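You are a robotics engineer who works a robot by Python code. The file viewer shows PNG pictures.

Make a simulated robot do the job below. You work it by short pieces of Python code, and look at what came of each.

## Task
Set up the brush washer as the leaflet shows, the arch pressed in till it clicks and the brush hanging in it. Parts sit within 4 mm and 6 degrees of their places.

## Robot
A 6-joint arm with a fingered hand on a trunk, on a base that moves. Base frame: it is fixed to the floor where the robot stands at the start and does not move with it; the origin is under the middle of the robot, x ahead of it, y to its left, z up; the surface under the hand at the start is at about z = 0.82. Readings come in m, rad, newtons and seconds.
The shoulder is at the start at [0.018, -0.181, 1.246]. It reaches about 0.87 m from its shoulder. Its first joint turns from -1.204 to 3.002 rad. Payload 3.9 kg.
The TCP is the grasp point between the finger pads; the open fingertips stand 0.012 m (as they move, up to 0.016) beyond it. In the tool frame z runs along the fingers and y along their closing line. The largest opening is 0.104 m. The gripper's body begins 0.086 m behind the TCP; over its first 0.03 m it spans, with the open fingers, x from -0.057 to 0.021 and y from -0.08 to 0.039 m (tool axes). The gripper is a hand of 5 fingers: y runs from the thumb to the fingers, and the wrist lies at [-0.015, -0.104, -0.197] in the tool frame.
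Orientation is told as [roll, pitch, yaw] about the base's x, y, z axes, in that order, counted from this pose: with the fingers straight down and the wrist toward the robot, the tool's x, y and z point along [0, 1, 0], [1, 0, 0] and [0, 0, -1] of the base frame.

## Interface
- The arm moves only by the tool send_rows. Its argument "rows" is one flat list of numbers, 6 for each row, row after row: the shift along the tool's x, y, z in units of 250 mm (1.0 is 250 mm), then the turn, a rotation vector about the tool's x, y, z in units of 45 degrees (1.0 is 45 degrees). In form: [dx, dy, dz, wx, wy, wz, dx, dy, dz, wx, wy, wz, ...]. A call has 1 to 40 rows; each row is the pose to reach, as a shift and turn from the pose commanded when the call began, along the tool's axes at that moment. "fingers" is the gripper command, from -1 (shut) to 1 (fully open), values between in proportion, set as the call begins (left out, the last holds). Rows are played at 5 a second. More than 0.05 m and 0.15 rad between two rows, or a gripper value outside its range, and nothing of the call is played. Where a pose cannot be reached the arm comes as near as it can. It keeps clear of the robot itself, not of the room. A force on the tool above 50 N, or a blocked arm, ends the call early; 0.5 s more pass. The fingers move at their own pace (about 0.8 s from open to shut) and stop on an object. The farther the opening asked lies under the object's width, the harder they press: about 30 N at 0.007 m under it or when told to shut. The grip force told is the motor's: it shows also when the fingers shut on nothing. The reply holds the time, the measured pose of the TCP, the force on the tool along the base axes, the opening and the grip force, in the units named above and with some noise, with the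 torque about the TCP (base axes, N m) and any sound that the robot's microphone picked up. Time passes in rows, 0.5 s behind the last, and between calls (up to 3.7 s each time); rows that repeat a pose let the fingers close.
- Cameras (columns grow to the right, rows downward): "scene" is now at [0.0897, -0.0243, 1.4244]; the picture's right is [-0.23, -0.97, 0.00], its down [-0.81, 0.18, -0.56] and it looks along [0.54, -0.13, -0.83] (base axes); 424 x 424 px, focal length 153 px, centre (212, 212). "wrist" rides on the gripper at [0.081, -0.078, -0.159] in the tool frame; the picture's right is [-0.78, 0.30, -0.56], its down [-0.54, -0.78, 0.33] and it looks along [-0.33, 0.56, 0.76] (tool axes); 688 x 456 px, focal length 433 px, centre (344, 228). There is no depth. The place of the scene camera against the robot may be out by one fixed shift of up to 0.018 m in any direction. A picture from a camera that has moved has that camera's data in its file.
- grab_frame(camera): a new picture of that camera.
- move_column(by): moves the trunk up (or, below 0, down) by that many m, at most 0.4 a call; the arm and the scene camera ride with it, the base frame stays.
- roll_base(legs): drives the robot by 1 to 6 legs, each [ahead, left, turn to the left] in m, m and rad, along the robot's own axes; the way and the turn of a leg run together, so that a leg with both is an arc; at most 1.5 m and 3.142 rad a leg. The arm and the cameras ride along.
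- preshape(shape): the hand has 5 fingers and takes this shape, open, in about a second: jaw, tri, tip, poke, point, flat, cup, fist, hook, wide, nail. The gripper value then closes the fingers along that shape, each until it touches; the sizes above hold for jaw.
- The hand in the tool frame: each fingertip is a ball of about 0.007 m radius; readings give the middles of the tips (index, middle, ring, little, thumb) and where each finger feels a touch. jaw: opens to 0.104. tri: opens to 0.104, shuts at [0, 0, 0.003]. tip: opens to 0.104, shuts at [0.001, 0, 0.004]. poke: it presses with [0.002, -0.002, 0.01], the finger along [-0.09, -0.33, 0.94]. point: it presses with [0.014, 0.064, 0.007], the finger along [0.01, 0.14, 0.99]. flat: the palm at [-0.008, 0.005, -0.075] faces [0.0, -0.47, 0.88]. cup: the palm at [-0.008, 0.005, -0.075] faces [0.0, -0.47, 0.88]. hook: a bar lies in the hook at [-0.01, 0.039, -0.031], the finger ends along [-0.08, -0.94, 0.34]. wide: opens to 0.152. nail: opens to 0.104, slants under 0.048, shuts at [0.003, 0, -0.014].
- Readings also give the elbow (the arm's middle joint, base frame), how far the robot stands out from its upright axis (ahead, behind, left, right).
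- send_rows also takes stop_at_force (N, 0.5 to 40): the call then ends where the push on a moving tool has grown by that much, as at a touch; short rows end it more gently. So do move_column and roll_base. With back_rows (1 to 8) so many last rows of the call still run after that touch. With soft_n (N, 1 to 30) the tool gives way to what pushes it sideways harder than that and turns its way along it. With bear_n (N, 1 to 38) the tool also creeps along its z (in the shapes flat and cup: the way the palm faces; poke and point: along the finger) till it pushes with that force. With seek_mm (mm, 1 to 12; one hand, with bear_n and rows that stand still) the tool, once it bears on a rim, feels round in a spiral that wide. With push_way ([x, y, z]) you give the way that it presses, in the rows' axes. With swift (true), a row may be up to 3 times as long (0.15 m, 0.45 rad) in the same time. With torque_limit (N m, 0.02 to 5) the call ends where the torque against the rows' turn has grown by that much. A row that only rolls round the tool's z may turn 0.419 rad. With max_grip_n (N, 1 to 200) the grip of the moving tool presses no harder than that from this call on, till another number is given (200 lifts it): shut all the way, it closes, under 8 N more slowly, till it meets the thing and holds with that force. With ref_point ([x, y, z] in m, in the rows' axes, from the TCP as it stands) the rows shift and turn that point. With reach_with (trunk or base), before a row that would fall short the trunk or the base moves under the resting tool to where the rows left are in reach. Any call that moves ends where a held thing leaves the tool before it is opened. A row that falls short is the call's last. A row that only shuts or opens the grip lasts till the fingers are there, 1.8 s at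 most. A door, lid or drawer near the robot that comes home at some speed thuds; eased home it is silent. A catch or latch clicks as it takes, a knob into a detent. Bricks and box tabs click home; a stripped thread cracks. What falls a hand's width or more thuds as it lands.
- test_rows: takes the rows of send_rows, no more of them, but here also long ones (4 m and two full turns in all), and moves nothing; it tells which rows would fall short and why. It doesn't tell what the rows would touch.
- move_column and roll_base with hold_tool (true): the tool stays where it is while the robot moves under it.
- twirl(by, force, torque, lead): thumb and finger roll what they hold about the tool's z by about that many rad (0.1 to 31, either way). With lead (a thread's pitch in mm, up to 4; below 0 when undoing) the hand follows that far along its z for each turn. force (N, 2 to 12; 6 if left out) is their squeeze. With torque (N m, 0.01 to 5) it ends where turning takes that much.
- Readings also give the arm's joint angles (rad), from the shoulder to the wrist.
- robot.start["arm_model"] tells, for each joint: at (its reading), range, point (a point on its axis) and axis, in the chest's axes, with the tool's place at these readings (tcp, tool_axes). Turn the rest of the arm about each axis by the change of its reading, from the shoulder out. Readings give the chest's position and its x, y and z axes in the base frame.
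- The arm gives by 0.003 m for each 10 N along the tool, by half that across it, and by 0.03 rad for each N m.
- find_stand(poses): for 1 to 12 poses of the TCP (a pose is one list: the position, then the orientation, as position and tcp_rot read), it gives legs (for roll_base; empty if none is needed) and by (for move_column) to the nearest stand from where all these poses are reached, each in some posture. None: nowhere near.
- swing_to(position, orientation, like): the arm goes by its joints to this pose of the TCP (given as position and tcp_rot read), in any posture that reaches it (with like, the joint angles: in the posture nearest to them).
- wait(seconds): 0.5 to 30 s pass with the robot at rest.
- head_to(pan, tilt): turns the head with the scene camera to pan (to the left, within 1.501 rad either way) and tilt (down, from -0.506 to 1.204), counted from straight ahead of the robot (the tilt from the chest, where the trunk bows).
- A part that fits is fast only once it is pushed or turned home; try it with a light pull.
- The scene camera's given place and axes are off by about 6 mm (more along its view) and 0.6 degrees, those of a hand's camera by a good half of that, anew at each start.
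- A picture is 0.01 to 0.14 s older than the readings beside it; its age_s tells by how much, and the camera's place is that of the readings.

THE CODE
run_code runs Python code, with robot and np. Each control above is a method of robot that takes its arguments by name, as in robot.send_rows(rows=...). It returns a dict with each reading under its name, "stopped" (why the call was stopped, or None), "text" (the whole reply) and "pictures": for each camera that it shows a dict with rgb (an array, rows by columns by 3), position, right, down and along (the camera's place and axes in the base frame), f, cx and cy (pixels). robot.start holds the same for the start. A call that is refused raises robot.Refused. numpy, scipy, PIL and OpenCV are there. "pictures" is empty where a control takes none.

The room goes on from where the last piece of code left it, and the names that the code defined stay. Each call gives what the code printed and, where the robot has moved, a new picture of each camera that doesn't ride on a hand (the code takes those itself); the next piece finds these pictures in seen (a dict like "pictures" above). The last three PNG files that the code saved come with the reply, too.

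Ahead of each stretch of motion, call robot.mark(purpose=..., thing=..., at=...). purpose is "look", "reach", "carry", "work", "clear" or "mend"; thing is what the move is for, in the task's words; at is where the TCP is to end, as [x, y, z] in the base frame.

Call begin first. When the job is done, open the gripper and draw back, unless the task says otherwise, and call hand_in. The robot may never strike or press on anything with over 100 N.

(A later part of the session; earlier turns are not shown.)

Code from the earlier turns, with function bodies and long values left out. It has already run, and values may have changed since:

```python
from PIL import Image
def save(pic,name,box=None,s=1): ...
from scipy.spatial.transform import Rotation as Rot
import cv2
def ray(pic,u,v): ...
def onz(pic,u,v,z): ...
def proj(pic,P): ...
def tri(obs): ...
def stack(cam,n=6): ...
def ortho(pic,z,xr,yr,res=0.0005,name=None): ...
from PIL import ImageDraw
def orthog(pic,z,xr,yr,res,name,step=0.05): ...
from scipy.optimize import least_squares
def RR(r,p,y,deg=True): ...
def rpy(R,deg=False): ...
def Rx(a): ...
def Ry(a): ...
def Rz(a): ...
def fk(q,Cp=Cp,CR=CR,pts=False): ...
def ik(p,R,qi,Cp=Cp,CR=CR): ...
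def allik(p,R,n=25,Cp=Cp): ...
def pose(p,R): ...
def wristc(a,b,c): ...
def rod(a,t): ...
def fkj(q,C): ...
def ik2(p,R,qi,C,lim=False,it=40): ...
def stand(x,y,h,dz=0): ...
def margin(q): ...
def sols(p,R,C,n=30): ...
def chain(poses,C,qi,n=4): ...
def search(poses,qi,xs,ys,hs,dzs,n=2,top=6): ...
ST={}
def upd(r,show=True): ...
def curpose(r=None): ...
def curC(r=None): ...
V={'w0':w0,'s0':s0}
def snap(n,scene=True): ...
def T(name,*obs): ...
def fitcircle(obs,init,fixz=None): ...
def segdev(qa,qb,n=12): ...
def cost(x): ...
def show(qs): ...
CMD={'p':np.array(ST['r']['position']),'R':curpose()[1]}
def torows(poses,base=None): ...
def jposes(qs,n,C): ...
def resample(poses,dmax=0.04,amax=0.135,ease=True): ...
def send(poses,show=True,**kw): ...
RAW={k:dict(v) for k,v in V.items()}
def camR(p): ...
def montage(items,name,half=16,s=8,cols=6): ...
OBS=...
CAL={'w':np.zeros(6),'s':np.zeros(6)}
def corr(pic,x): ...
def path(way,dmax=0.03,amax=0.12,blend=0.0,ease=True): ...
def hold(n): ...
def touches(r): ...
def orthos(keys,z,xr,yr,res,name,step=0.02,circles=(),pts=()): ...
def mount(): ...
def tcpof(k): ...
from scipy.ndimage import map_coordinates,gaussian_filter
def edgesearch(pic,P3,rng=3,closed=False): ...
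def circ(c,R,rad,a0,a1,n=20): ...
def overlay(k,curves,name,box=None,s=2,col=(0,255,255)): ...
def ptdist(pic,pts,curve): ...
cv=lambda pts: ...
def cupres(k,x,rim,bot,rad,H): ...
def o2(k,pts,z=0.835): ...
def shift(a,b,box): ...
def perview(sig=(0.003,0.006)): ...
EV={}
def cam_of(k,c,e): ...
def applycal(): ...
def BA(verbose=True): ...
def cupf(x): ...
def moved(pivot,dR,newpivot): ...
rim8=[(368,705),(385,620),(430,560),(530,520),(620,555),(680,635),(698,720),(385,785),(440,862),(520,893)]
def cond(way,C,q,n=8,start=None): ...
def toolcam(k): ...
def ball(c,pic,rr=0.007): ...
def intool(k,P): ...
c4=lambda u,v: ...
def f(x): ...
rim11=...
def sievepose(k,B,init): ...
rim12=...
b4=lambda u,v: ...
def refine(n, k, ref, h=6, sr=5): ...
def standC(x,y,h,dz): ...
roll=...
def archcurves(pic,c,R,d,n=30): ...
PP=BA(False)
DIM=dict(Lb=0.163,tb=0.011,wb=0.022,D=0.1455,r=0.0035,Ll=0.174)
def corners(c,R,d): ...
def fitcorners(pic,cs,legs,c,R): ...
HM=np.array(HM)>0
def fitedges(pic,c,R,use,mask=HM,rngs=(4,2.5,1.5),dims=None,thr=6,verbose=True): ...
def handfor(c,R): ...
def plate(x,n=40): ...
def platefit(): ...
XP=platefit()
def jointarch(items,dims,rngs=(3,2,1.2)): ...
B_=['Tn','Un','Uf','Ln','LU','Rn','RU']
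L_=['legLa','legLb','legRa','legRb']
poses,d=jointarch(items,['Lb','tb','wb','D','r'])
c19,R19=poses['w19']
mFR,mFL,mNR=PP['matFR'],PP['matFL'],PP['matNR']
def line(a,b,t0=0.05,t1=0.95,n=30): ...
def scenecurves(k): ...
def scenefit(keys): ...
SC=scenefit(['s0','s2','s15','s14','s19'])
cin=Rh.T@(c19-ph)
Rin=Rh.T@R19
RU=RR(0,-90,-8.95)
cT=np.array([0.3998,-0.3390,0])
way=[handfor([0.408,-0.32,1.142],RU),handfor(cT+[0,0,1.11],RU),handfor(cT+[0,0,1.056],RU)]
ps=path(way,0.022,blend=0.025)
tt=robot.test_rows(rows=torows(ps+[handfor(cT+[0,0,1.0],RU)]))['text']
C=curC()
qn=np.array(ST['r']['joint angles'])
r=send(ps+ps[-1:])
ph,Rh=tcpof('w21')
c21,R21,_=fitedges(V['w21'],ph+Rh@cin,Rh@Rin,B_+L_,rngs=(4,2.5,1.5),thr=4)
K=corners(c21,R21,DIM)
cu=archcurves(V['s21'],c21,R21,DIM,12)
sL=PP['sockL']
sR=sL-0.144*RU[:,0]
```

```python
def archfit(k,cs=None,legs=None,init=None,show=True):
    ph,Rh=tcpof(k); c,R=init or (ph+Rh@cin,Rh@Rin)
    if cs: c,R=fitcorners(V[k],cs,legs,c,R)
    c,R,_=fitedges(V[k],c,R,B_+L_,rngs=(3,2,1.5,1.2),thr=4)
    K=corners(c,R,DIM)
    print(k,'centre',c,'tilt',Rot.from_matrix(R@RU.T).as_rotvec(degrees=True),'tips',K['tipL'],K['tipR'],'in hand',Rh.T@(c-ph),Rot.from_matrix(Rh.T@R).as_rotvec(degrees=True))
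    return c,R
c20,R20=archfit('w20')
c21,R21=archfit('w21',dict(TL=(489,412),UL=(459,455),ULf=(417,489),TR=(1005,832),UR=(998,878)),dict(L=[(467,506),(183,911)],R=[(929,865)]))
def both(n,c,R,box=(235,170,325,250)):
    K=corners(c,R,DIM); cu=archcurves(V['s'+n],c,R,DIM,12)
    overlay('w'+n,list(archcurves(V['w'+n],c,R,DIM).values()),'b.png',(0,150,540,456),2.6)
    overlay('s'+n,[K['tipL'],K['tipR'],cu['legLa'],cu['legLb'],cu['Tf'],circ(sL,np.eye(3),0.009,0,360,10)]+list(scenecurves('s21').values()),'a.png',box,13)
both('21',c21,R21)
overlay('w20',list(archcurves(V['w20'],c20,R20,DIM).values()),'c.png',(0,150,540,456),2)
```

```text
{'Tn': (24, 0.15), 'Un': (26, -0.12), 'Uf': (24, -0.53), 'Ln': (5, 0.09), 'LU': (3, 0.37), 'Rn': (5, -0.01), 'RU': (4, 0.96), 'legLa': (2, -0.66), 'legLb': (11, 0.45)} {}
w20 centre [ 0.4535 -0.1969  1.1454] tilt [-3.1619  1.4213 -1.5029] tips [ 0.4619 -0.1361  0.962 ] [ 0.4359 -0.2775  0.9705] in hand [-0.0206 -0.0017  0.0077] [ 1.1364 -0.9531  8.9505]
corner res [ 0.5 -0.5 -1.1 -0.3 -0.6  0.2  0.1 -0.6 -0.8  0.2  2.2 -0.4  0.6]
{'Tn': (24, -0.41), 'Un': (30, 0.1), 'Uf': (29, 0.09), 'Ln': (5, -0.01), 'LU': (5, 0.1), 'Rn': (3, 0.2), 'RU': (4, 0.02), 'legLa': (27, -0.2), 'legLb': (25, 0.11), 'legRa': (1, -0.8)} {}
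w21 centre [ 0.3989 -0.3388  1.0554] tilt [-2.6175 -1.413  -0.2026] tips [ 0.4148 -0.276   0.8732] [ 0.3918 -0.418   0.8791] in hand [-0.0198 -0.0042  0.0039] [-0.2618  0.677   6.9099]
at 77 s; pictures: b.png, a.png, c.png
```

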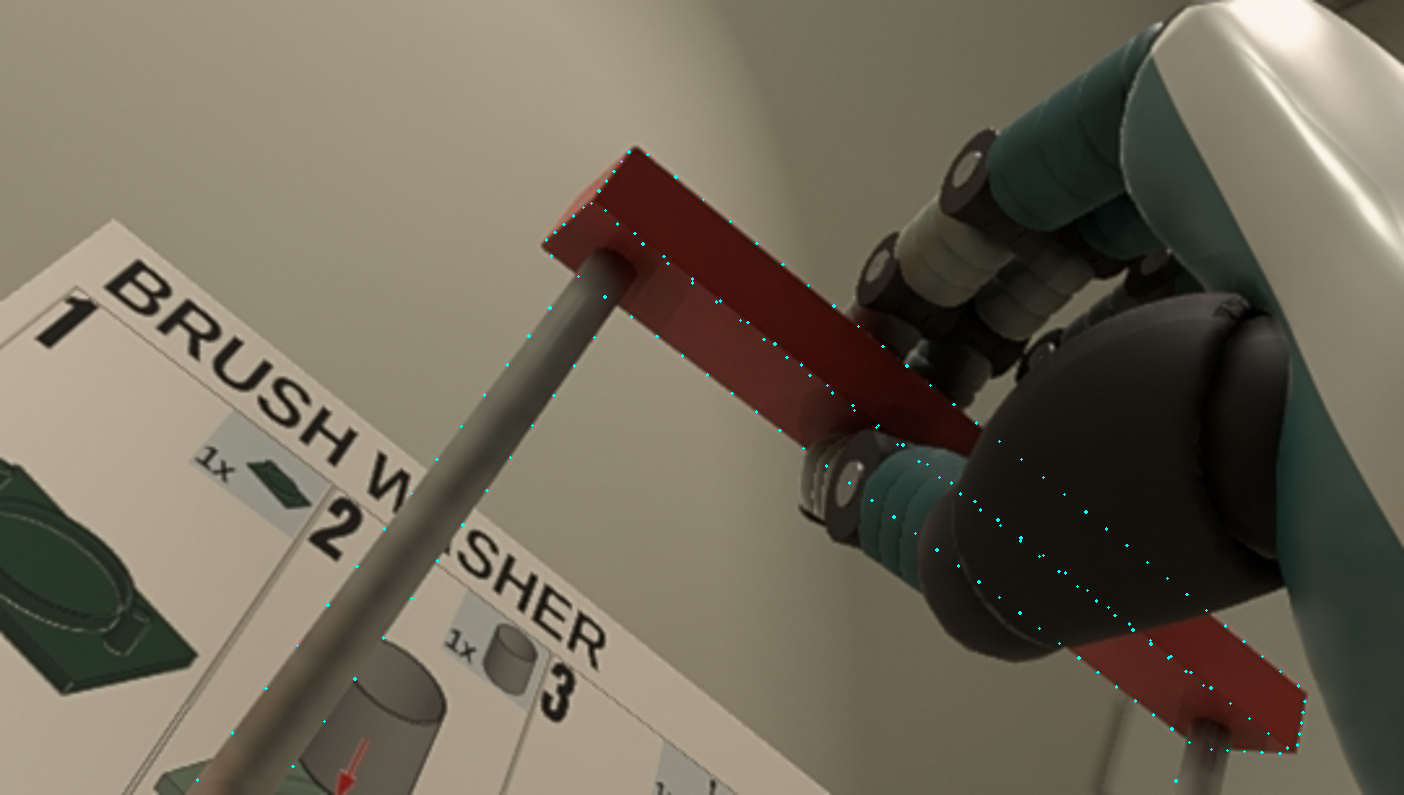

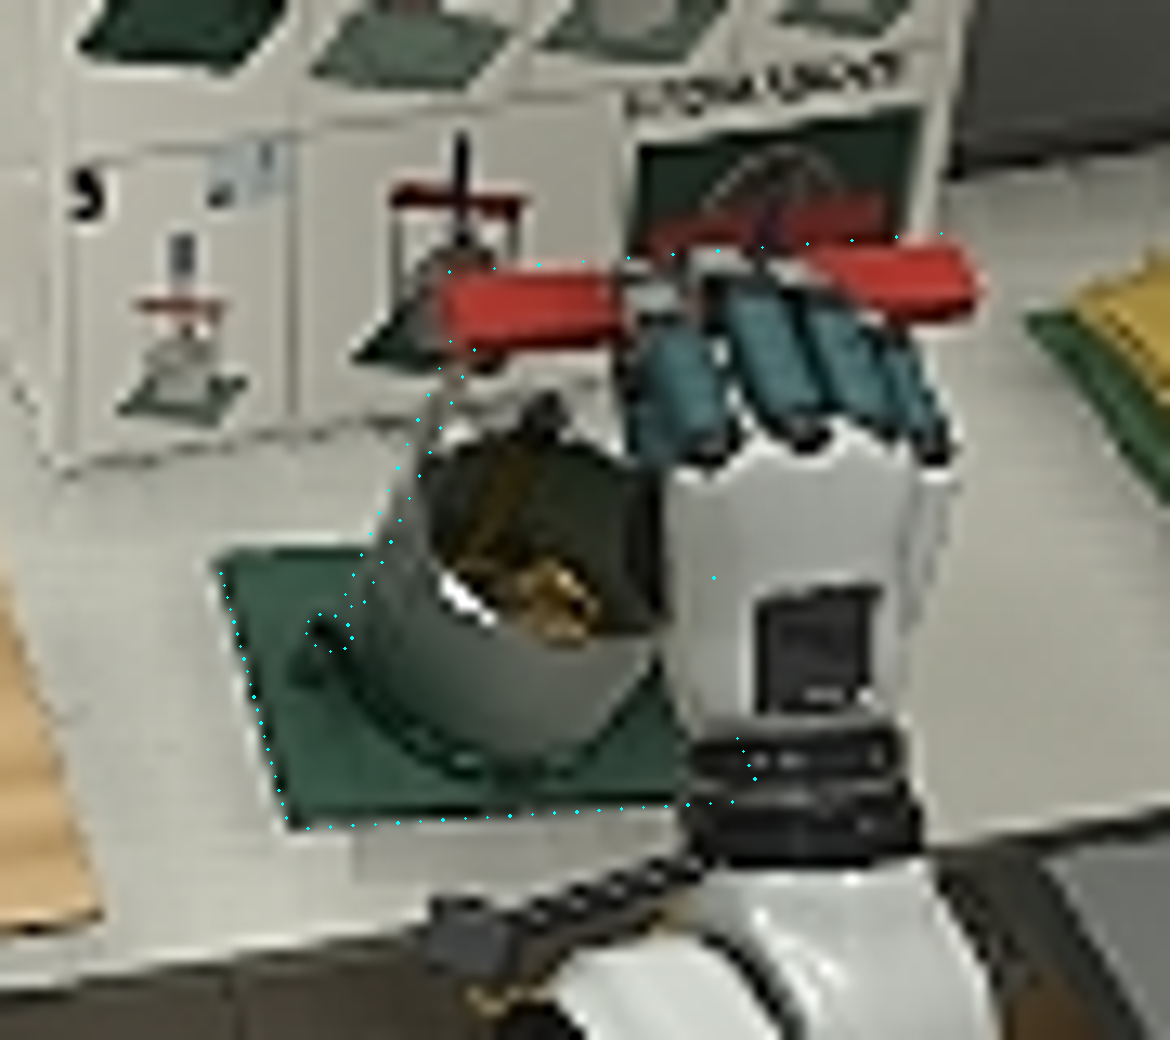

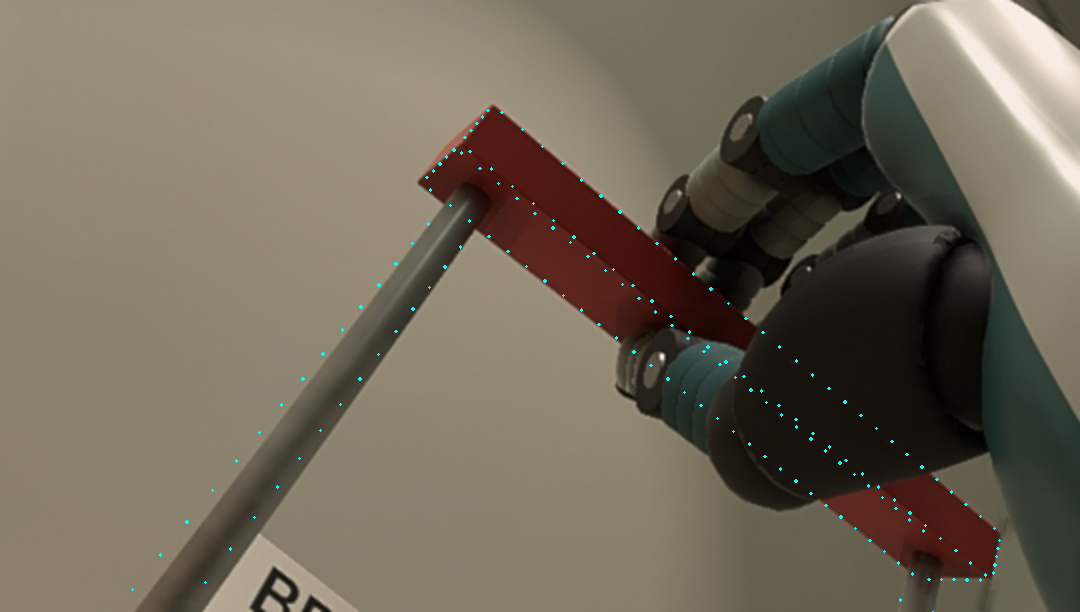

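```python
_ac=archcurves
def archcurves(pic,c,R,d,n=30):
    out=_ac(pic,c,R,d,n); t=d['tb']/2
    ax=c+(np.linspace(0.003,0.016,14)[:,None]*[0,-1,0]+[-d['D']/2,-t,0])@R.T
    v=ax-pic['position']; u=R[:,1]; vp=v-np.outer(v@u,u); dist=np.linalg.norm(vp,axis=1)[:,None]; vp/=dist; side=np.cross(u,vp); sn=d['r']/dist
    out['rA']=ax+d['r']*(side*np.sqrt(1-sn**2)-vp*sn); out['rB']=ax+d['r']*(-side*np.sqrt(1-sn**2)-vp*sn)
    return out
def resid(k,c,R,use,rg=2):
    cu=archcurves(V[k],c,R,DIM,60)
    for n in use:
        uv=proj(V[k],cu[n]); e,nn,g=edgesearch(V[k],cu[n],rg)
        ok=(uv[:,0]>4)&(uv[:,1]<453)&(g>4); ok&=~HM[np.clip(uv[:,1].astype(int),0,455),np.clip(uv[:,0].astype(int),0,687)]
        print(n,np.round(((uv-e)*nn).sum(1)[ok],1))
resid('w21',c21,R21,['Tn','Un','Uf','Ln','LU','Rn','RU','legLa','legLb','rA','rB'])
print(); resid('w19',c19,R19,['Tn','Un','Uf','Ln','LU','Rn','RU','legLa','legLb','rA','rB'])
def zoom(k,box,s,name,gain=1.0):
    a=np.clip(np.asarray(V[k]['rgb'])*gain,0,255); save(dict(rgb=a),name,box,s)
zoom('w21',(195,195,335,335),8,'a.png',1.7); zoom('w21',(400,375,520,456),10,'b.png',1.7); zoom('s21',(250,185,290,230),24,'c.png',1.3)
```

```text
Tn [-0.6 -0.4 -0.4 -0.5 -0.5 -0.4 -0.6 -0.5 -0.4 -0.4 -0.4 -0.4 -0.5 -0.4 -0.4 -0.4 -0.4 -0.4 -0.4 -0.4 -0.4 -0.4 -0.4 -0.4]
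Un [-0.2  0.9  1.   1.   0.9  0.8  0.9  0.7  1.1 -0.2 -0.3 -0.2 -0.2  0.1  0.2  0.2  0.1  0.2  0.2  0.1  0.1  0.2  0.2  0.1  0.1  0.   0.   0.   0.1  0.1]
Uf [-0.1  0.   0.   0.   0.  -0.1 -0.1  0.   0.  -0.1 -0.1  0.1  0.   0.   0.   0.1  0.1  0.1  0.2  0.1  0.2  0.1  0.1  0.2  0.1  0.1 -0.3  0.1  0.2]
Ln [ 0.1  0.  -0.1  0.  -0.2]
LU [0.1 0.  0.  0.1 0.2]
Rn [0.  0.2 0.3]
RU [ 0.   0.1  0.1 -0.6]
legLa [-0.3 -0.3 -0.3 -0.3 -0.3 -0.3 -0.2 -0.3 -0.2 -0.3 -0.2 -0.2 -0.1  0.3 -0.4 -0.1 -0.1 -0.1 -0.2 -0.2 -0.2 -0.1 -0.1 -0.1 -0.1 -0.1  0.4]
legLb [ 0.1  0.1  0.2  0.1  0.1  0.1  0.1  0.2  0.1  0.2  0.1  0.1  0.1  0.1  0.2  0.2  0.2  0.2  0.2  0.6  1.5 -0.2 -0.1 -0.2 -0.1  0. ]
rA [-1.5 -0.1 -0.5 -0.6 -0.4 -0.6 -0.4 -0.7 -0.4 -0.8 -0.6]
rB [-0.2 -0.4 -0.1 -0.3 -0.2 -0.3 -0.2 -0.2]

Tn [-0.4 -0.4 -0.4 -0.4 -0.4 -0.4 -0.5 -0.4 -0.4 -0.4 -0.4 -0.4 -0.4 -0.4 -0.4 -0.4 -0.3 -0.3 -0.3 -0.3 -0.3 -0.3 -0.3 -0.3 -0.2]
Un [ 0.  -0.1  0.  -0.1  1.3 -0.1 -0.3 -0.1  0.1  0.   0.1  0.   0.   0.   0.1  0.2  0.2  0.1  0.2  0.1  0.1  0.1  0.2  0.1  0.1  0.   0.   1.4  1.3  1.3  1.5
  1.5]
Uf [0.2 0.1 0.1 0.1 0.1 0.1 0.1 0.1 0.1 0.  0.1 0.1 0.2 0.2 0.2 0.2 0.3 0.2 0.2 0.2 0.3 0.2 0.2 0.2 0.3 0.3 0.2 0.5 0.2 0.2]
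Ln [ 0.   0.2 -0.2  0.2  0.1]
LU [ 0.  -0.1 -0.1 -0.1 -0.1]
Rn [-0.2 -0.1  0.   0.1  0. ]
RU [ 0.5  0.3  0.2 -0.1]
legLa [-0.4 -0.4 -0.5 -0.4 -0.5 -0.4 -0.5 -0.4 -0.5 -0.4 -0.5 -0.5 -0.5 -0.5 -0.5 -0.5 -0.5 -0.6 -0.5 -0.5 -0.6 -0.5 -0.5 -0.6 -0.6 -0.6 -0.6 -0.6 -0.6]
legLb [ 0.  -0.1 -0.1 -0.1 -0.1  0.  -0.1 -0.2 -0.1 -0.1 -0.2 -0.2 -0.2 -0.2 -0.3 -0.2 -0.3 -0.4 -0.3 -0.3 -0.3 -0.3 -0.3 -0.3 -0.3 -0.3 -0.4 -0.4]
rA [-0.8 -0.4 -0.5 -0.5 -0.5 -0.4 -0.5]
rB [-0.1 -0.1  0.  -0.1  0.1]
at 77 s; pictures: a.png, b.png, c.png
```

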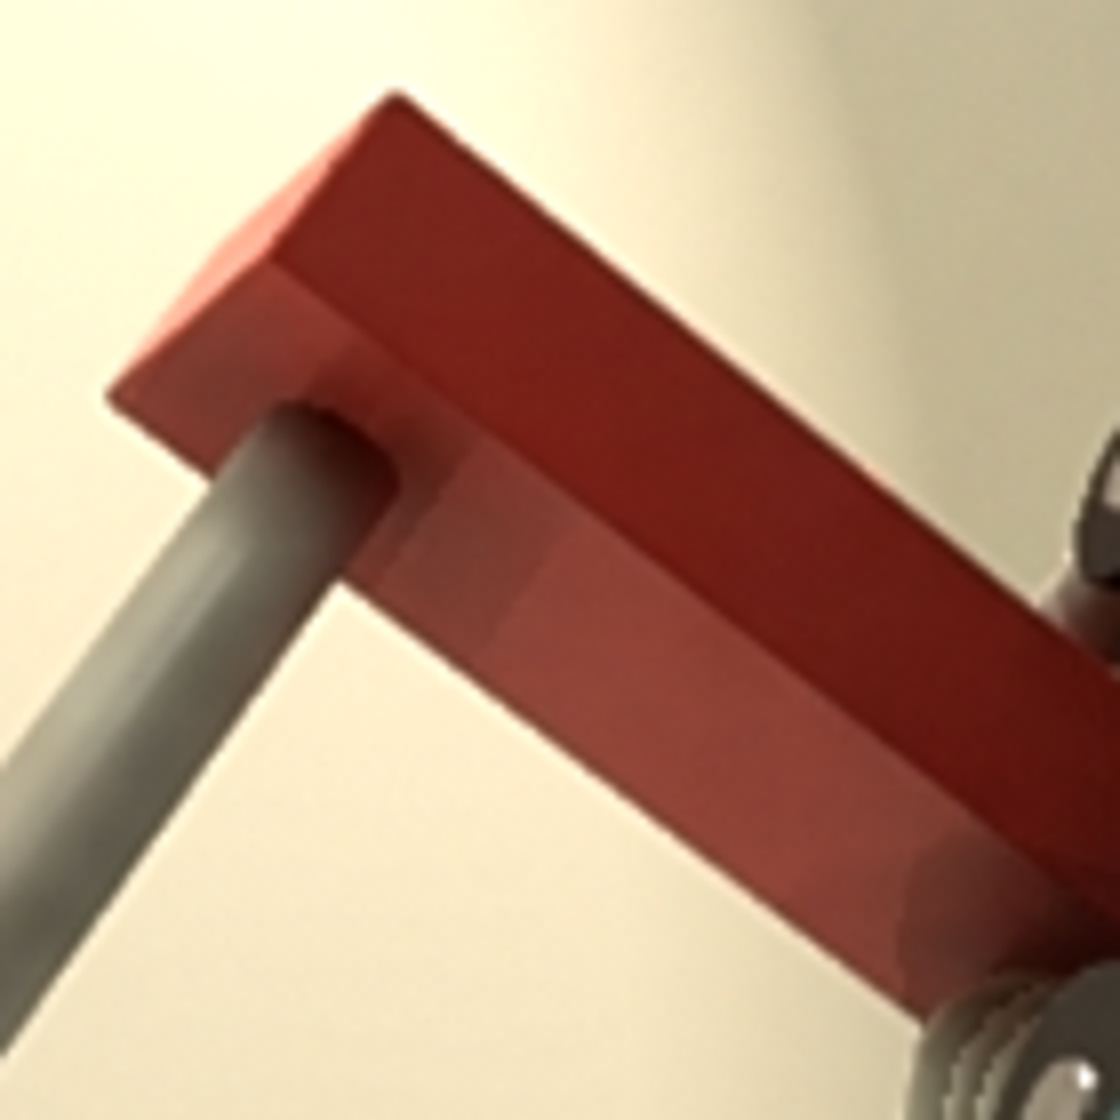

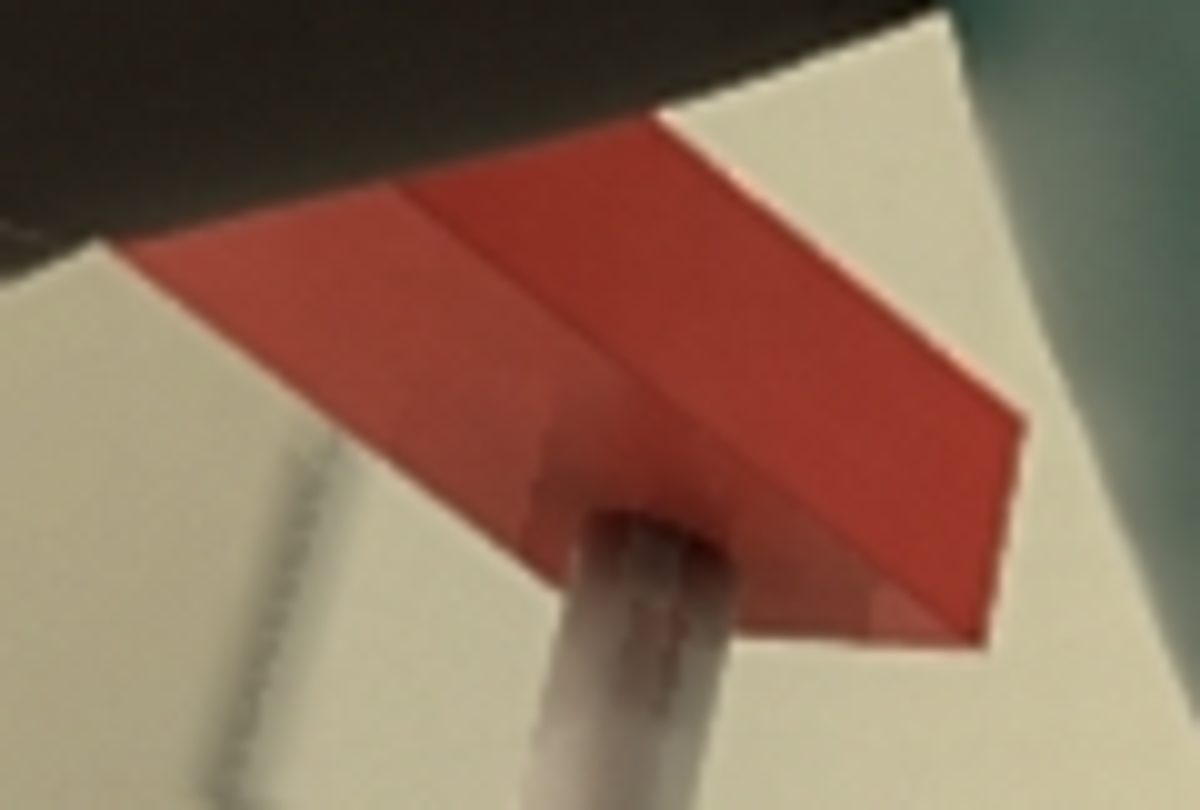

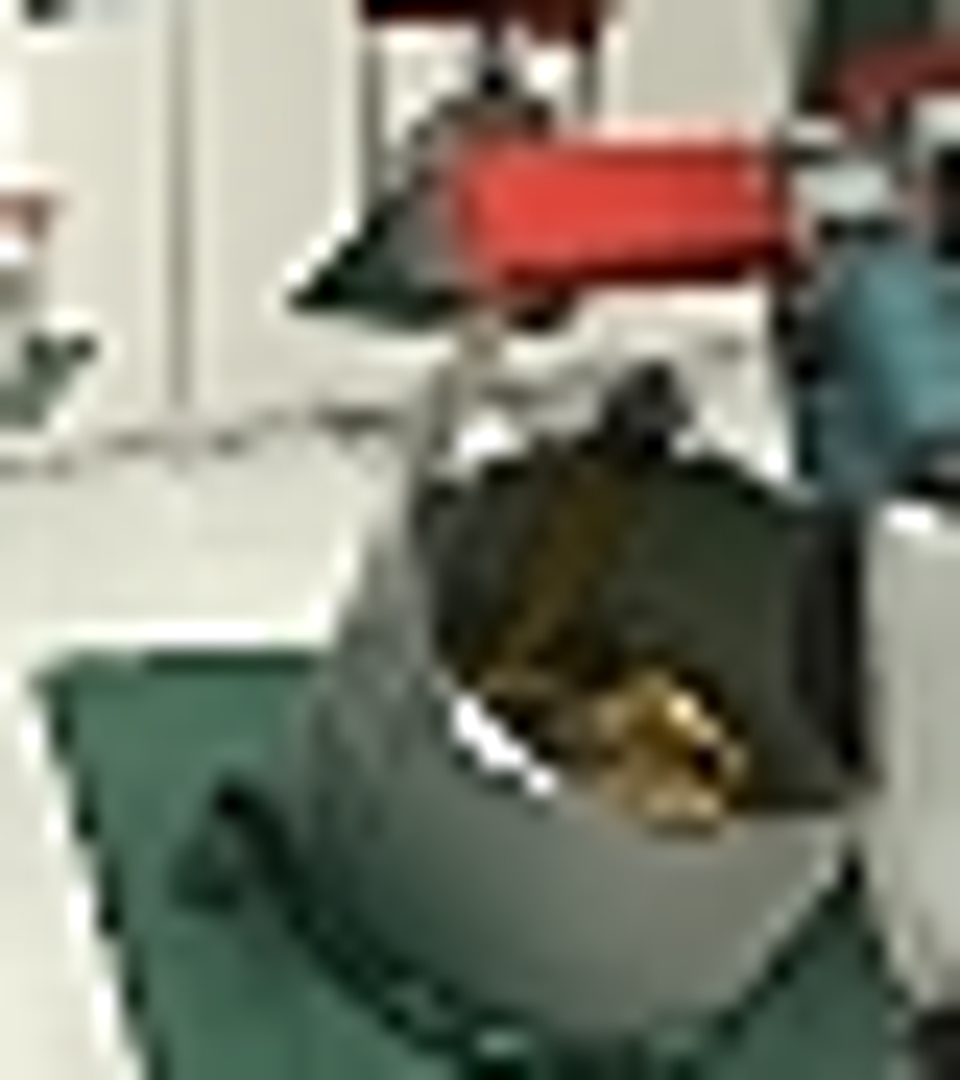

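```python
def archfit2(keys,inits,dims=(),use=('Tn','Un','Uf','Ln','LU','Rn','RU','legLa','legLb','rA','rB'),rngs=(5,3,2,1.2,1.2)):
    d=dict(DIM); poses={k:inits[k] for k in keys}
    for it,rg in enumerate(rngs):
        data={}
        for k in keys:
            cu=archcurves(V[k],*poses[k],d,80)
            for n in use:
                uv0=proj(V[k],cu[n]); e,nn,g=edgesearch(V[k],cu[n],rg)
                ok=(uv0[:,0]>4)&(uv0[:,0]<684)&(uv0[:,1]>3)&(uv0[:,1]<452)&(g>(3.5 if n=='Un' else 8))
                ok&=~HM[np.clip(uv0[:,1].astype(int),0,455),np.clip(uv0[:,0].astype(int),0,687)]
                rr=((uv0-e)*nn).sum(1)
                if it>=2 and ok.sum()>3: ok&=np.abs(rr-np.median(rr[ok]))<0.45
                data[k,n]=(e,nn,ok)
        def unpack(x):
            dd=dict(d); dd.update(zip(dims,x[6*len(keys):]))
            return {k:(poses[k][0]+x[6*i:6*i+3],poses[k][1]@Rot.from_rotvec(x[6*i+3:6*i+6]).as_matrix()) for i,k in enumerate(keys)},dd
        def f(x):
            ps,dd=unpack(x); out=[]
            for k in keys:
                cu=archcurves(V[k],*ps[k],dd,80)
                for n in use:
                    e,nn,ok=data[k,n]; out.append((((proj(V[k],cu[n])-e)*nn).sum(1)*(2 if len(e)<10 else 1))[ok])
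            out.append([(dd[n]-DIM[n])/0.0003 for n in dims])
            return np.concatenate(out)
        s=least_squares(f,np.r_[np.zeros(6*len(keys)),[d[k] for k in dims]],x_scale=0.005,loss='soft_l1' if it<3 else 'linear',f_scale=0.3); poses,d=unpack(s.x)
    sd=np.sqrt(np.diag(np.linalg.inv(s.jac.T@s.jac)))*np.sqrt(np.mean(s.fun**2))
    print({k:round(float(d[k]),5) for k in dims},'rms %.2f'%np.sqrt(np.mean(s.fun**2)))
    for i,k in enumerate(keys):
        c,R=poses[k]; ph,Rh=tcpof(k); K=corners(c,R,d); cu=archcurves(V[k],c,R,d,80)
        print(k,'centre',c,'tilt',Rot.from_matrix(R@RU.T).as_rotvec(degrees=True).round(2),'tips',K['tipL'],K['tipR'],'\n    in hand',Rh.T@(c-ph),Rot.from_matrix(Rh.T@R).as_rotvec(degrees=True).round(2),'sd',np.degrees(sd[6*i+3:6*i+6]).round(2))
        print('    ',{n:(int(data[k,n][2].sum()),round(float(np.median(((proj(V[k],cu[n])-data[k,n][0])*data[k,n][1]).sum(1)[data[k,n][2]])),2)) for n in use if data[k,n][2].any()})
    return poses,d
ph,Rh=tcpof('w20'); i20=(ph+Rh@cin,Rh@Rot.from_rotvec([0.5,0.7,8],degrees=True).as_matrix())
ini={'w19':(c19,R19),'w20':i20,'w21':(c21,R21)}
po,d=archfit2(['w19','w20','w21'],ini)
po,d=archfit2(['w19','w20','w21'],po,dims=('tb','wb','D','r'))
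```

```text
{} rms 0.27
w19 centre [0.4807 0.1317 1.142 ] tilt [-2.73  1.76  0.28] tips [0.4861 0.1942 0.959 ] [0.4645 0.052  0.9665] 
    in hand [-0.0196 -0.004   0.0039] [1.2  0.89 9.24] sd [0.07 0.03 0.02]
     {'Tn': (33, -0.3), 'Un': (38, 0.1), 'Uf': (39, 0.11), 'Ln': (5, -0.11), 'LU': (5, 0.11), 'Rn': (5, 0.01), 'RU': (4, 0.15), 'legLa': (39, -0.2), 'legLb': (37, 0.1), 'rA': (7, -0.51), 'rB': (5, -0.11)}
w20 centre [ 0.45   -0.1956  1.1433] tilt [-4.61  1.87  0.81] tips [ 0.4544 -0.139   0.9584] [ 0.4342 -0.2811  0.9705] 
    in hand [-0.0194 -0.0037  0.0041] [1.09 1.37 7.45] sd [0.08 0.04 0.02]
     {'Tn': (31, -0.38), 'Un': (37, 0.11), 'Uf': (38, 0.12), 'Ln': (4, -0.0), 'LU': (5, 0.11), 'Rn': (4, -0.03), 'RU': (3, 0.39), 'legLa': (37, -0.2), 'legLb': (35, 0.1), 'rA': (9, -0.81), 'rB': (7, 0.09)}
w21 centre [ 0.3989 -0.3388  1.0554] tilt [-2.58 -1.37 -0.28] tips [ 0.4148 -0.2759  0.8732] [ 0.3916 -0.4179  0.879 ] 
    in hand [-0.0199 -0.0042  0.0039] [-0.21  0.6   6.94] sd [0.08 0.04 0.02]
     {'Tn': (31, -0.3), 'Un': (26, 0.21), 'Uf': (38, 0.1), 'Ln': (5, -0.0), 'LU': (5, 0.19), 'Rn': (3, 0.01), 'RU': (4, 0.16), 'legLa': (33, -0.2), 'legLb': (29, 0.11), 'rA': (9, -0.32), 'rB': (7, -0.01)}
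{'tb': 0.01177, 'wb': 0.02338, 'D': 0.14402, 'r': 0.00388} rms 0.17
w19 centre [0.4806 0.1317 1.1418] tilt [-2.7   2.01  0.34] tips [0.485  0.1944 0.959 ] [0.4636 0.0522 0.9665] 
    in hand [-0.0195 -0.0041  0.0037] [1.44 0.98 9.23] sd [0.06 0.03 0.01]
     {'Tn': (34, 0.01), 'Un': (36, -0.1), 'Uf': (39, -0.01), 'Ln': (5, 0.02), 'LU': (5, -0.01), 'Rn': (5, 0.0), 'RU': (4, 0.17), 'legLa': (39, 0.01), 'legLb': (37, -0.09), 'rA': (7, -0.17), 'rB': (5, -0.08)}
w20 centre [ 0.4498 -0.1955  1.1431] tilt [-4.59  2.09  0.88] tips [ 0.4534 -0.1388  0.9583] [ 0.4334 -0.2809  0.9705] 
    in hand [-0.0193 -0.0038  0.0038] [1.31 1.47 7.44] sd [0.06 0.03 0.02]
     {'Tn': (32, -0.02), 'Un': (37, -0.1), 'Uf': (38, 0.0), 'Ln': (4, 0.08), 'LU': (5, 0.03), 'Rn': (4, -0.02), 'RU': (3, 0.4), 'legLa': (37, -0.01), 'legLb': (35, -0.01), 'rA': (9, -0.55), 'rB': (7, 0.23)}
w21 centre [ 0.3986 -0.3387  1.0552] tilt [-2.59 -1.25 -0.16] tips [ 0.4139 -0.2758  0.873 ] [ 0.3911 -0.4179  0.879 ] 
    in hand [-0.0198 -0.0044  0.0036] [-0.1   0.73  6.91] sd [0.06 0.03 0.02]
     {'Tn': (31, 0.01), 'Un': (31, 0.0), 'Uf': (37, -0.01), 'Ln': (5, 0.03), 'LU': (5, 0.0), 'Rn': (3, 0.11), 'RU': (4, 0.19), 'legLa': (33, 0.01), 'legLb': (29, -0.01), 'rA': (9, 0.01), 'rB': (7, 0.0)}
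at 77 s; pictures: none, as the robot has not moved
```

```python
DIM.update(d)
LB,_=tri([(V[k],u/2,v/2) for k,(u,v) in {'w0':(452,399),'w1':(397.5,460),'w6':(551,208),'w8':(498,301),'w14':(486,251),'w12':(454,328)}.items()]); print(LB,_)
LT,_=tri([(V[k],u/2,v/2) for k,(u,v) in {'w1':(722,41),'w21':(87,468.5)}.items()]); print(LT,_)
L3,_=tri([(V[k],u/2,v/2) for k,(u,v) in {'w6':(996,227),'w7':(1069,192),'w14':(941,268)}.items()]); print(L3,_)
e2=(LT-LB)/np.linalg.norm(LT-LB); nL=np.cross(L3-LB,e2); nL/=np.linalg.norm(nL); e1=np.cross(e2,nL); print(e1,e2,nL)
def rect(k,res=0.0005,W_=0.36,H_=0.27):
    a,b=np.meshgrid(np.arange(-0.005,W_,res),np.arange(H_,-0.005,-res)); P=LB+a[...,None]*e1+b[...,None]*e2
    uv=proj(V[k],P).astype(np.float32); im=cv2.remap(np.asarray(V[k]['rgb'],np.float32),uv[...,0]-0.5,uv[...,1]-0.5,cv2.INTER_CUBIC)
    return np.clip(im,0,255),P,uv
ims=[rect(k)[0] for k in ('w21','w11','w1','w15')]
Image.fromarray(np.vstack([np.hstack(ims[:2]),np.hstack(ims[2:])]).astype(np.uint8)).save('a.png')
```

```text
[ 0.5412 -0.2054  0.8196] [array([0.2, 0.1]), array([-0.8,  0.2]), array([0.3, 0.7]), array([ 0.5, -0.5]), array([ 0.3, -0.2]), array([-0.1, -0. ])]
[ 0.6869 -0.2082  1.0843] [array([-1. , -0.7]), array([1.3, 0.8])]
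[ 0.6088 -0.3166  0.9414] [array([-0.5, -0.3]), array([0.5, 0.9]), array([ 0. , -0.6])]
[-0.0002 -0.9999 -0.0104] [ 0.4823 -0.0092  0.876 ] [-0.876  -0.0049  0.4822]
at 77 s; pictures: a.png
```

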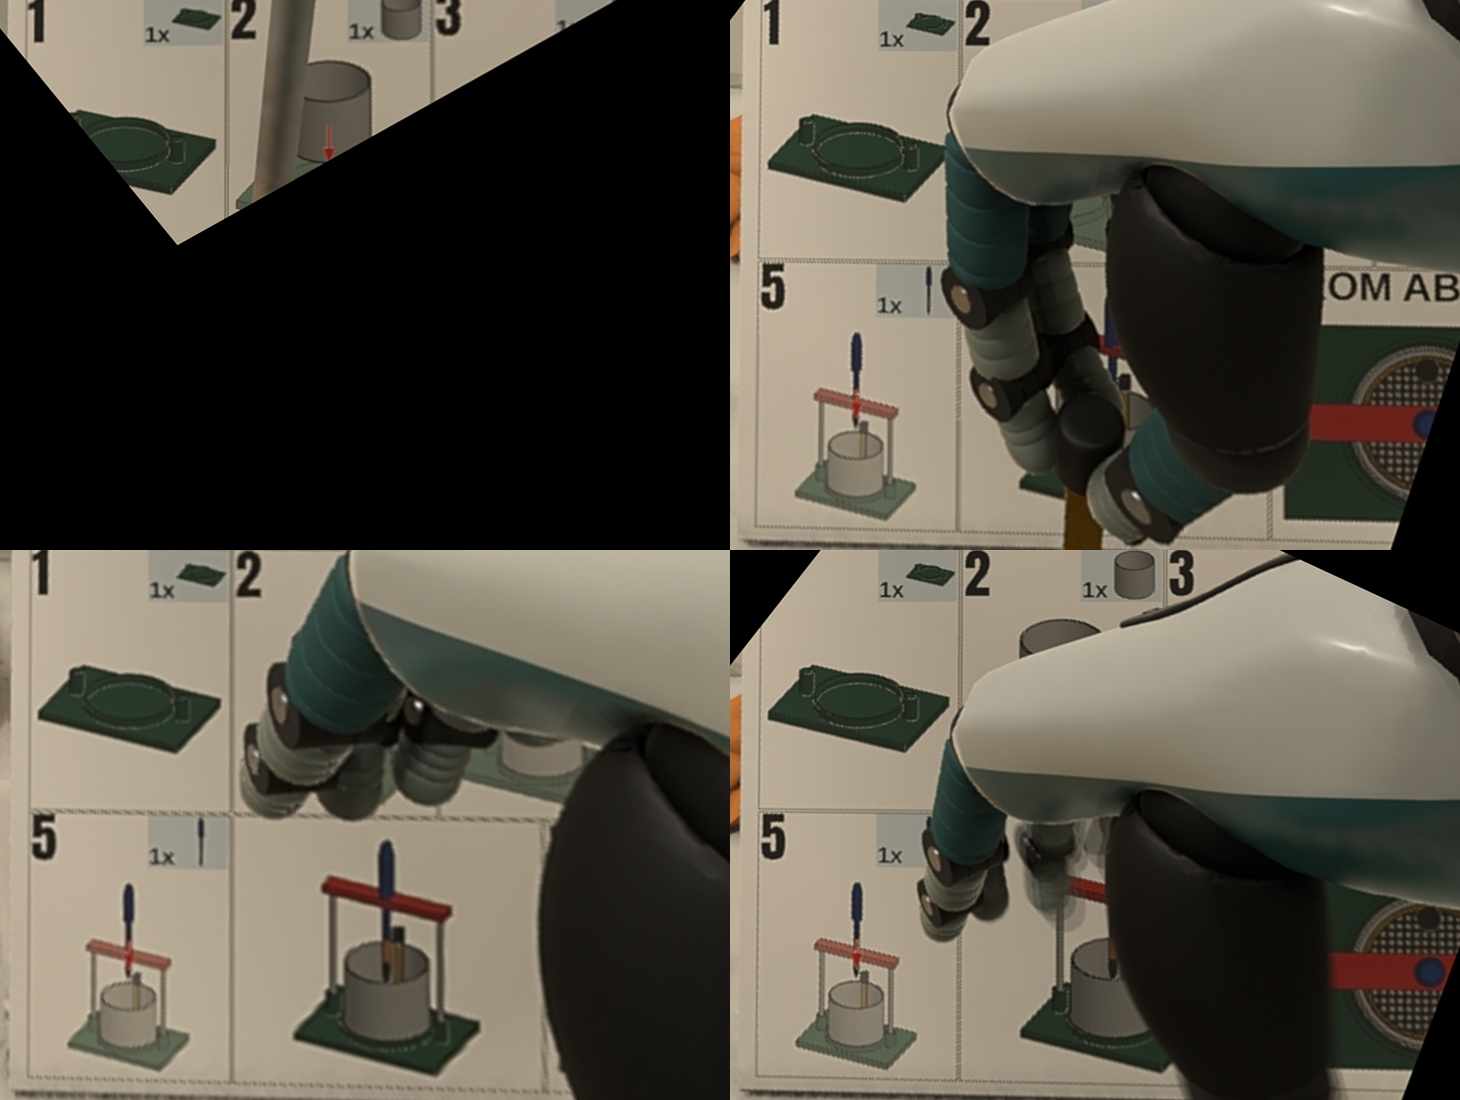

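```python
HMall=Image.new('L',(688,456),0); ImageDraw.Draw(HMall).polygon([(260,456),(260,400),(290,360),(300,330),(305,270),(340,190),(360,165),(440,140),(500,138),(688,265),(688,456)],fill=255); HMall=np.array(HMall)>0
def rectm(k):
    im,P,uv=rect(k,H_=0.31); ok=(uv[...,0]>2)&(uv[...,0]<686)&(uv[...,1]>2)&(uv[...,1]<454)
    m=HM if k in ('w21',) or int(''.join(ch for ch in k if ch.isdigit()))>21 else HMall
    ok&=~m[np.clip(uv[...,1].astype(int),0,455),np.clip(uv[...,0].astype(int),0,687)]
    g=im.mean(2); g=np.log(g+10); g=gaussian_filter(g,0.8)-gaussian_filter(g,6)
    return g.astype(np.float32),P,ok
LK=['w0','w1','w6','w7','w8','w11','w12','w14','w15','w21']
RC={k:rectm(k) for k in LK}
FE={'l1':(42,102),'lx1':(163,118),'li1':(200,104),'l2':(248,104),'lx2':(366,118),'li2':(404,104),'l3':(451,104),'lb1':(180,272),'lb2':(212,228),'lb3':(45,240),'l5':(43,365),'lx5':(160,384),
    'lB':(45,50),'lU':(105,50),'lH':(165,50),'lS':(280,50),'lR':(370,50),'lc':(128,560),'lcup':(360,160),'lp':(128,480)}
def matchleaf(k,names=None,h=16,sr=12):
    n_=0
    for n,(u,v) in FE.items():
        ref=REF.get(n)
        if ref is None: continue
        g,P,ok=RC[k]; H2,W2=g.shape
        if u-h-sr<0 or v-h-sr<0 or v+h+sr>=H2 or not ok[v-h:v+h+1,u-h:u+h+1].all(): continue
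        m=cv2.matchTemplate(g[v-h-sr:v+h+sr+1,u-h-sr:u+h+sr+1],RC[ref][0][v-h:v+h+1,u-h:u+h+1],cv2.TM_CCOEFF_NORMED)
        m2=cv2.resize(m,None,fx=10,fy=10,interpolation=cv2.INTER_CUBIC); j=np.unravel_index(m2.argmax(),m2.shape); dd=(np.array(j[::-1])+0.5)/10-0.5-sr
        if m.max()<0.8 or np.abs(dd).max()>sr-1: continue
        Pp=P[v,u]+0.0005*(dd[0]*e1-dd[1]*e2); OBS.setdefault(n,{})[k]=tuple(2*proj(V[k],Pp)); n_+=1
    return n_
REF={}
for n,(u,v) in FE.items():
    for k in ('w11','w12','w8','w15','w0','w1'):
        if RC[k][2][v-16:v+17,u-16:u+17].all(): REF[n]=k; break
print(REF)
print({k:matchleaf(k) for k in LK})
import time; t0=time.time(); PP=BA(False); print(time.time()-t0)
for k in LK: print(k,(EV[k]*1000).round(1))
print({n:round(float(np.linalg.norm(proj(V['w21'],PP[n])-np.array(OBS[n]['w21'])/2)),2) for n in FE if n in PP and 'w21' in OBS[n]})
sL=PP['sockL']; print(sL)
po,d=archfit2(['w21'],{'w21':po['w21']}); XP_=platefit()
```

```text
{'l1': 'w11', 'lx1': 'w11', 'li1': 'w11', 'l2': 'w12', 'lx2': 'w12', 'li2': 'w8', 'l3': 'w8', 'lb1': 'w8', 'lb2': 'w8', 'lb3': 'w11', 'l5': 'w11', 'lx5': 'w1', 'lB': 'w1', 'lU': 'w11', 'lH': 'w11', 'lS': 'w11', 'lR': 'w12', 'lc': 'w11', 'lcup': 'w8', 'lp': 'w11'}
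{'w0': 15, 'w1': 14, 'w6': 5, 'w7': 5, 'w8': 15, 'w11': 10, 'w12': 11, 'w14': 8, 'w15': 12, 'w21': 14}
cal [-0.0009 -0.0005 -0.0018 -0.0001  0.004  -0.0044  0.     -0.     -0.      0.     -0.     -0.      0.8196  0.8288] 
sd [0.0007 0.001  0.0007 0.0013 0.0013 0.0012 0.009  0.009  0.009  0.007  0.007  0.007  0.0009 0.001 ] rms 0.501484107663202
13.594638109207153
w0 [ 0.5 -0.3 -0.4 -0.1  0.8 -0.1]
w1 [ 0.1  0.3 -0.1 -0.3  0.  -0.9]
w6 [ 0.4  0.2  0.3  0.3 -0.1  0. ]
w7 [ 0.1 -0.4  0.4  0.4  0.3  0.4]
w8 [0.5 0.5 0.4 0.5 0.3 1.1]
w11 [-0.1 -0.3 -0.1  0.2  0.7  0.3]
w12 [-0.1  1.1 -0.6  0.2 -0.3 -0.4]
w14 [-0.2 -0.4  0.3  0.9  0.1 -0.6]
w15 [-0.5  0.2  0.5 -0.  -1.3  0.6]
w21 [-0.1 -1.3 -0.3 -0.4  0.4 -0.8]
{'l1': 0.04, 'lx1': 0.03, 'li1': 0.03, 'l2': 0.11, 'lx2': 0.05, 'li2': 0.07, 'l3': 0.03, 'lb1': 0.14, 'lb2': 0.05, 'lB': 0.01, 'lU': 0.07, 'lH': 0.09, 'lR': 0.02, 'lcup': 0.21}
[ 0.4112 -0.2682  0.8644]
{} rms 0.27
w21 centre [ 0.3967 -0.3395  1.0546] tilt [-2.45 -1.29 -0.77] tips [ 0.4129 -0.2762  0.8726] [ 0.3886 -0.4181  0.8782] 
    in hand [-0.0207 -0.0051  0.0019] [-0.07  0.13  7.05] sd [0.08 0.08 0.04]
     {'Tn': (32, 0.01), 'Un': (32, -0.01), 'Uf': (39, -0.01), 'Ln': (2, -0.0), 'LU': (3, 0.01), 'Rn': (3, -0.09), 'RU': (4, 0.17), 'legLa': (3, -0.25), 'rA': (9, -0.21), 'rB': (7, -0.11)}
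[ 0.4008 -0.3387  0.8306 -8.8567  0.1297  0.188   0.8233] 0.7878855225394791 {('w0', 'left'): 0.2, ('w0', 'far'): 0.0, ('w1', 'left'): 0.1, ('w1', 'far'): -0.0, ('w1', 'near'): 0.2, ('w6', 'left'): -0.1, ('w6', 'near'): 0.1, ('w7', 'left'): -0.0, ('w7', 'near'): -1.3, ('w8', 'left'): -0.0, ('w8', 'near'): 0.0, ('w11', 'left'): -0.1, ('w11', 'near'): -0.3, ('w11', 'far'): -0.1, ('w12', 'left'): 0.0, ('w12', 'near'): -0.0, ('w12', 'far'): 0.1, ('w14', 'left'): -0.0, ('w14', 'near'): -0.1, ('w15', 'left'): 0.1, ('w15', 'near'): 0.1}
at 77 s; pictures: none, as the robot has not moved
```

```python
CAL['s']=SC; applycal()
c_,R_=fitcorners(V['w21'],dict(TL=(489,412),UL=(457.5,454),ULf=(416,489),TR=(1005.5,834),UR=(997,880)),dict(L=[(467,506),(181,911)],R=[(929,865)]),*po['w21'])
po,d=archfit2(['w21'],{'w21':(c_,R_)}); c21,R21=po['w21']
RU=RR(0,-90,-8.9); sR=sL-0.144*RU[:,0]; cT=(sL+sR)/2; print(sL,sR,cT)
print(fitcircle([('w12',rim12),('w8',rim8),('w11',rim11)],[0.4,-0.34,0.921,0.0517],0.9215))
print(tcpof('w21')[0],ST['r']['position'],CMD['p'])
```

```text
corner res [ 0.  -0.4 -0.7 -0.1 -0.5 -0.2 -0.3 -0.4 -0.4  0.1  1.8 -0.3  0.8]
{} rms 0.14
w21 centre [ 0.3969 -0.3406  1.0548] tilt [-2.72 -1.3  -0.24] tips [ 0.4125 -0.2781  0.8726] [ 0.3894 -0.4202  0.8788] 
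    in hand [-0.0219 -0.0051  0.0023] [-0.16  0.65  6.79] sd [0.04 0.02 0.01]
     {'Tn': (32, -0.01), 'Un': (31, -0.0), 'Uf': (38, -0.01), 'Ln': (5, 0.11), 'LU': (5, 0.08), 'Rn': (3, 0.11), 'RU': (4, 0.19), 'legLa': (33, -0.01), 'legLb': (29, -0.01), 'rA': (9, -0.01), 'rB': (7, -0.01)}
[ 0.4112 -0.2682  0.8644] [ 0.3889 -0.4105  0.8644] [ 0.4001 -0.3394  0.8644]
(array([ 0.4009, -0.34  ,  0.921 ,  0.0519]), np.float64(0.0014026775689593915))
[ 0.3985 -0.3182  1.0562] [0.3995, -0.3198, 1.0568] [ 0.3992 -0.3186  1.0566]
at 77 s; pictures: none, as the robot has not moved
```

```python
CMD['p'],CMD['R']=tcpof('w21')
dR=Rx(0.25)@RU@R21.T
a=moved(c21,dR,[0.4002,-0.3394,1.0495])
robot.mark(purpose='carry',thing='arch',at=[float(a[0][0]),float(a[0][1]),1.02])
ps=path([a],0.004,0.02,ease=False); r=send(ps+ps[-1:]); touches(r)
def incam(k,c,R): M=camR(V[k]); return M.T@(c-V[k]['position']),M.T@R
def fromcam(k,cc): M=camR(V[k]); return V[k]['position']+M@cc[0],M@cc[1]
def tieview(k):
    RC[k]=rectm(k); n=matchleaf(k); names=[m for m in FE if m in PP and k in OBS[m]]
    if not names: print('no marks'); return
    P=np.array([PP[m] for m in names]); uv=np.array([OBS[m][k] for m in names])/2
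    f=lambda e:np.r_[((proj(cam_of(k,CAL['w'],e),P)-uv)/0.3).ravel(),e[:3]/0.0008,e[3:]/0.0012]
    s=least_squares(f,np.zeros(6),x_scale=0.001,loss='soft_l1',f_scale=2); EV[k]=s.x; applycal(); print('tie',k,len(names),(s.x*1000).round(1),'rms %.2f'%np.sqrt(np.mean(s.fun[:-6]**2)))
AC=incam('w21',c21,R21)
def look(n):
    global AC
    snap(n); applycal(); k='w'+n; tieview(k)
    po,_=archfit2([k],{k:fromcam(k,AC)},rngs=(7,5,3,2,1.2,1.2)); c,R=po[k]; AC=incam(k,c,R); K=corners(c,R,DIM)
    print('tip-socket L',((K['tipL']-sL)*1000).round(1),'R',((K['tipR']-sR)*1000).round(1)); both(n,c,R); return c,R
c22,R22=look('22')
```

```text
{'t': 77.6, 'stopped': None, 'position': [0.4024, -0.3178, 1.0523], 'tcp_rot': [-1.535, -1.454, 1.373], 'wrist_force': [0.8, 0.3, -0.9], 'ft_torque': [0.02, 0.01, 0.02], 'grip_width': 0.0043, 'grasp_force': 30.0, 'joint angles': [-0.33, 0.48, 0.0, 1.681, 0.599, 0.878, -0.311], 'robot x, y, heading': [-0.0314, 0.0854, 0.003]}
    fingertips: [[0.0047, 0.0081, 0.0024], [-0.0099, 0.007, 0.0043], [-0.0274, 0.0062, -0.0013], [-0.0427, 0.0063, -0.0123], [0.0001, -0.013, 0.0027]]
    touch: [[0.0059, 0.0048, 0.0034], [-0.0109, 0.0034, 0.0045], [-0.0301, 0.0009, -0.001], -, [-0.0009, -0.0079, 0.0033]]
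    elbow: [-0.0871, -0.2511, 1.0578]
    joints allow a turn about the tool's z of: [2.269, -1.396]
tie w22 9 [-0.3  0.5 -1.   0.  -1.  -0.1] rms 0.32
{} rms 0.15
w22 centre [ 0.4006 -0.3389  1.0505] tilt [-0.25  0.05  0.59] tips [ 0.4108 -0.2684  0.8708] [ 0.39   -0.4109  0.8714] 
    in hand [-0.02   -0.0054  0.0021] [-0.3   1.09  6.4 ] sd [0.04 0.02 0.01]
     {'Tn': (32, -0.0), 'Un': (32, -0.01), 'Uf': (37, -0.01), 'Ln': (4, 0.18), 'LU': (5, 0.02), 'Rn': (4, 0.05), 'RU': (3, 0.19), 'legLa': (35, 0.11), 'legLb': (29, 0.01), 'rA': (10, -0.0), 'rB': (8, -0.05)}
tip-socket L [-0.4 -0.2  6.4] R [ 1.1 -0.4  7. ]
at 78 s; pictures: scene, b.png, a.png
```

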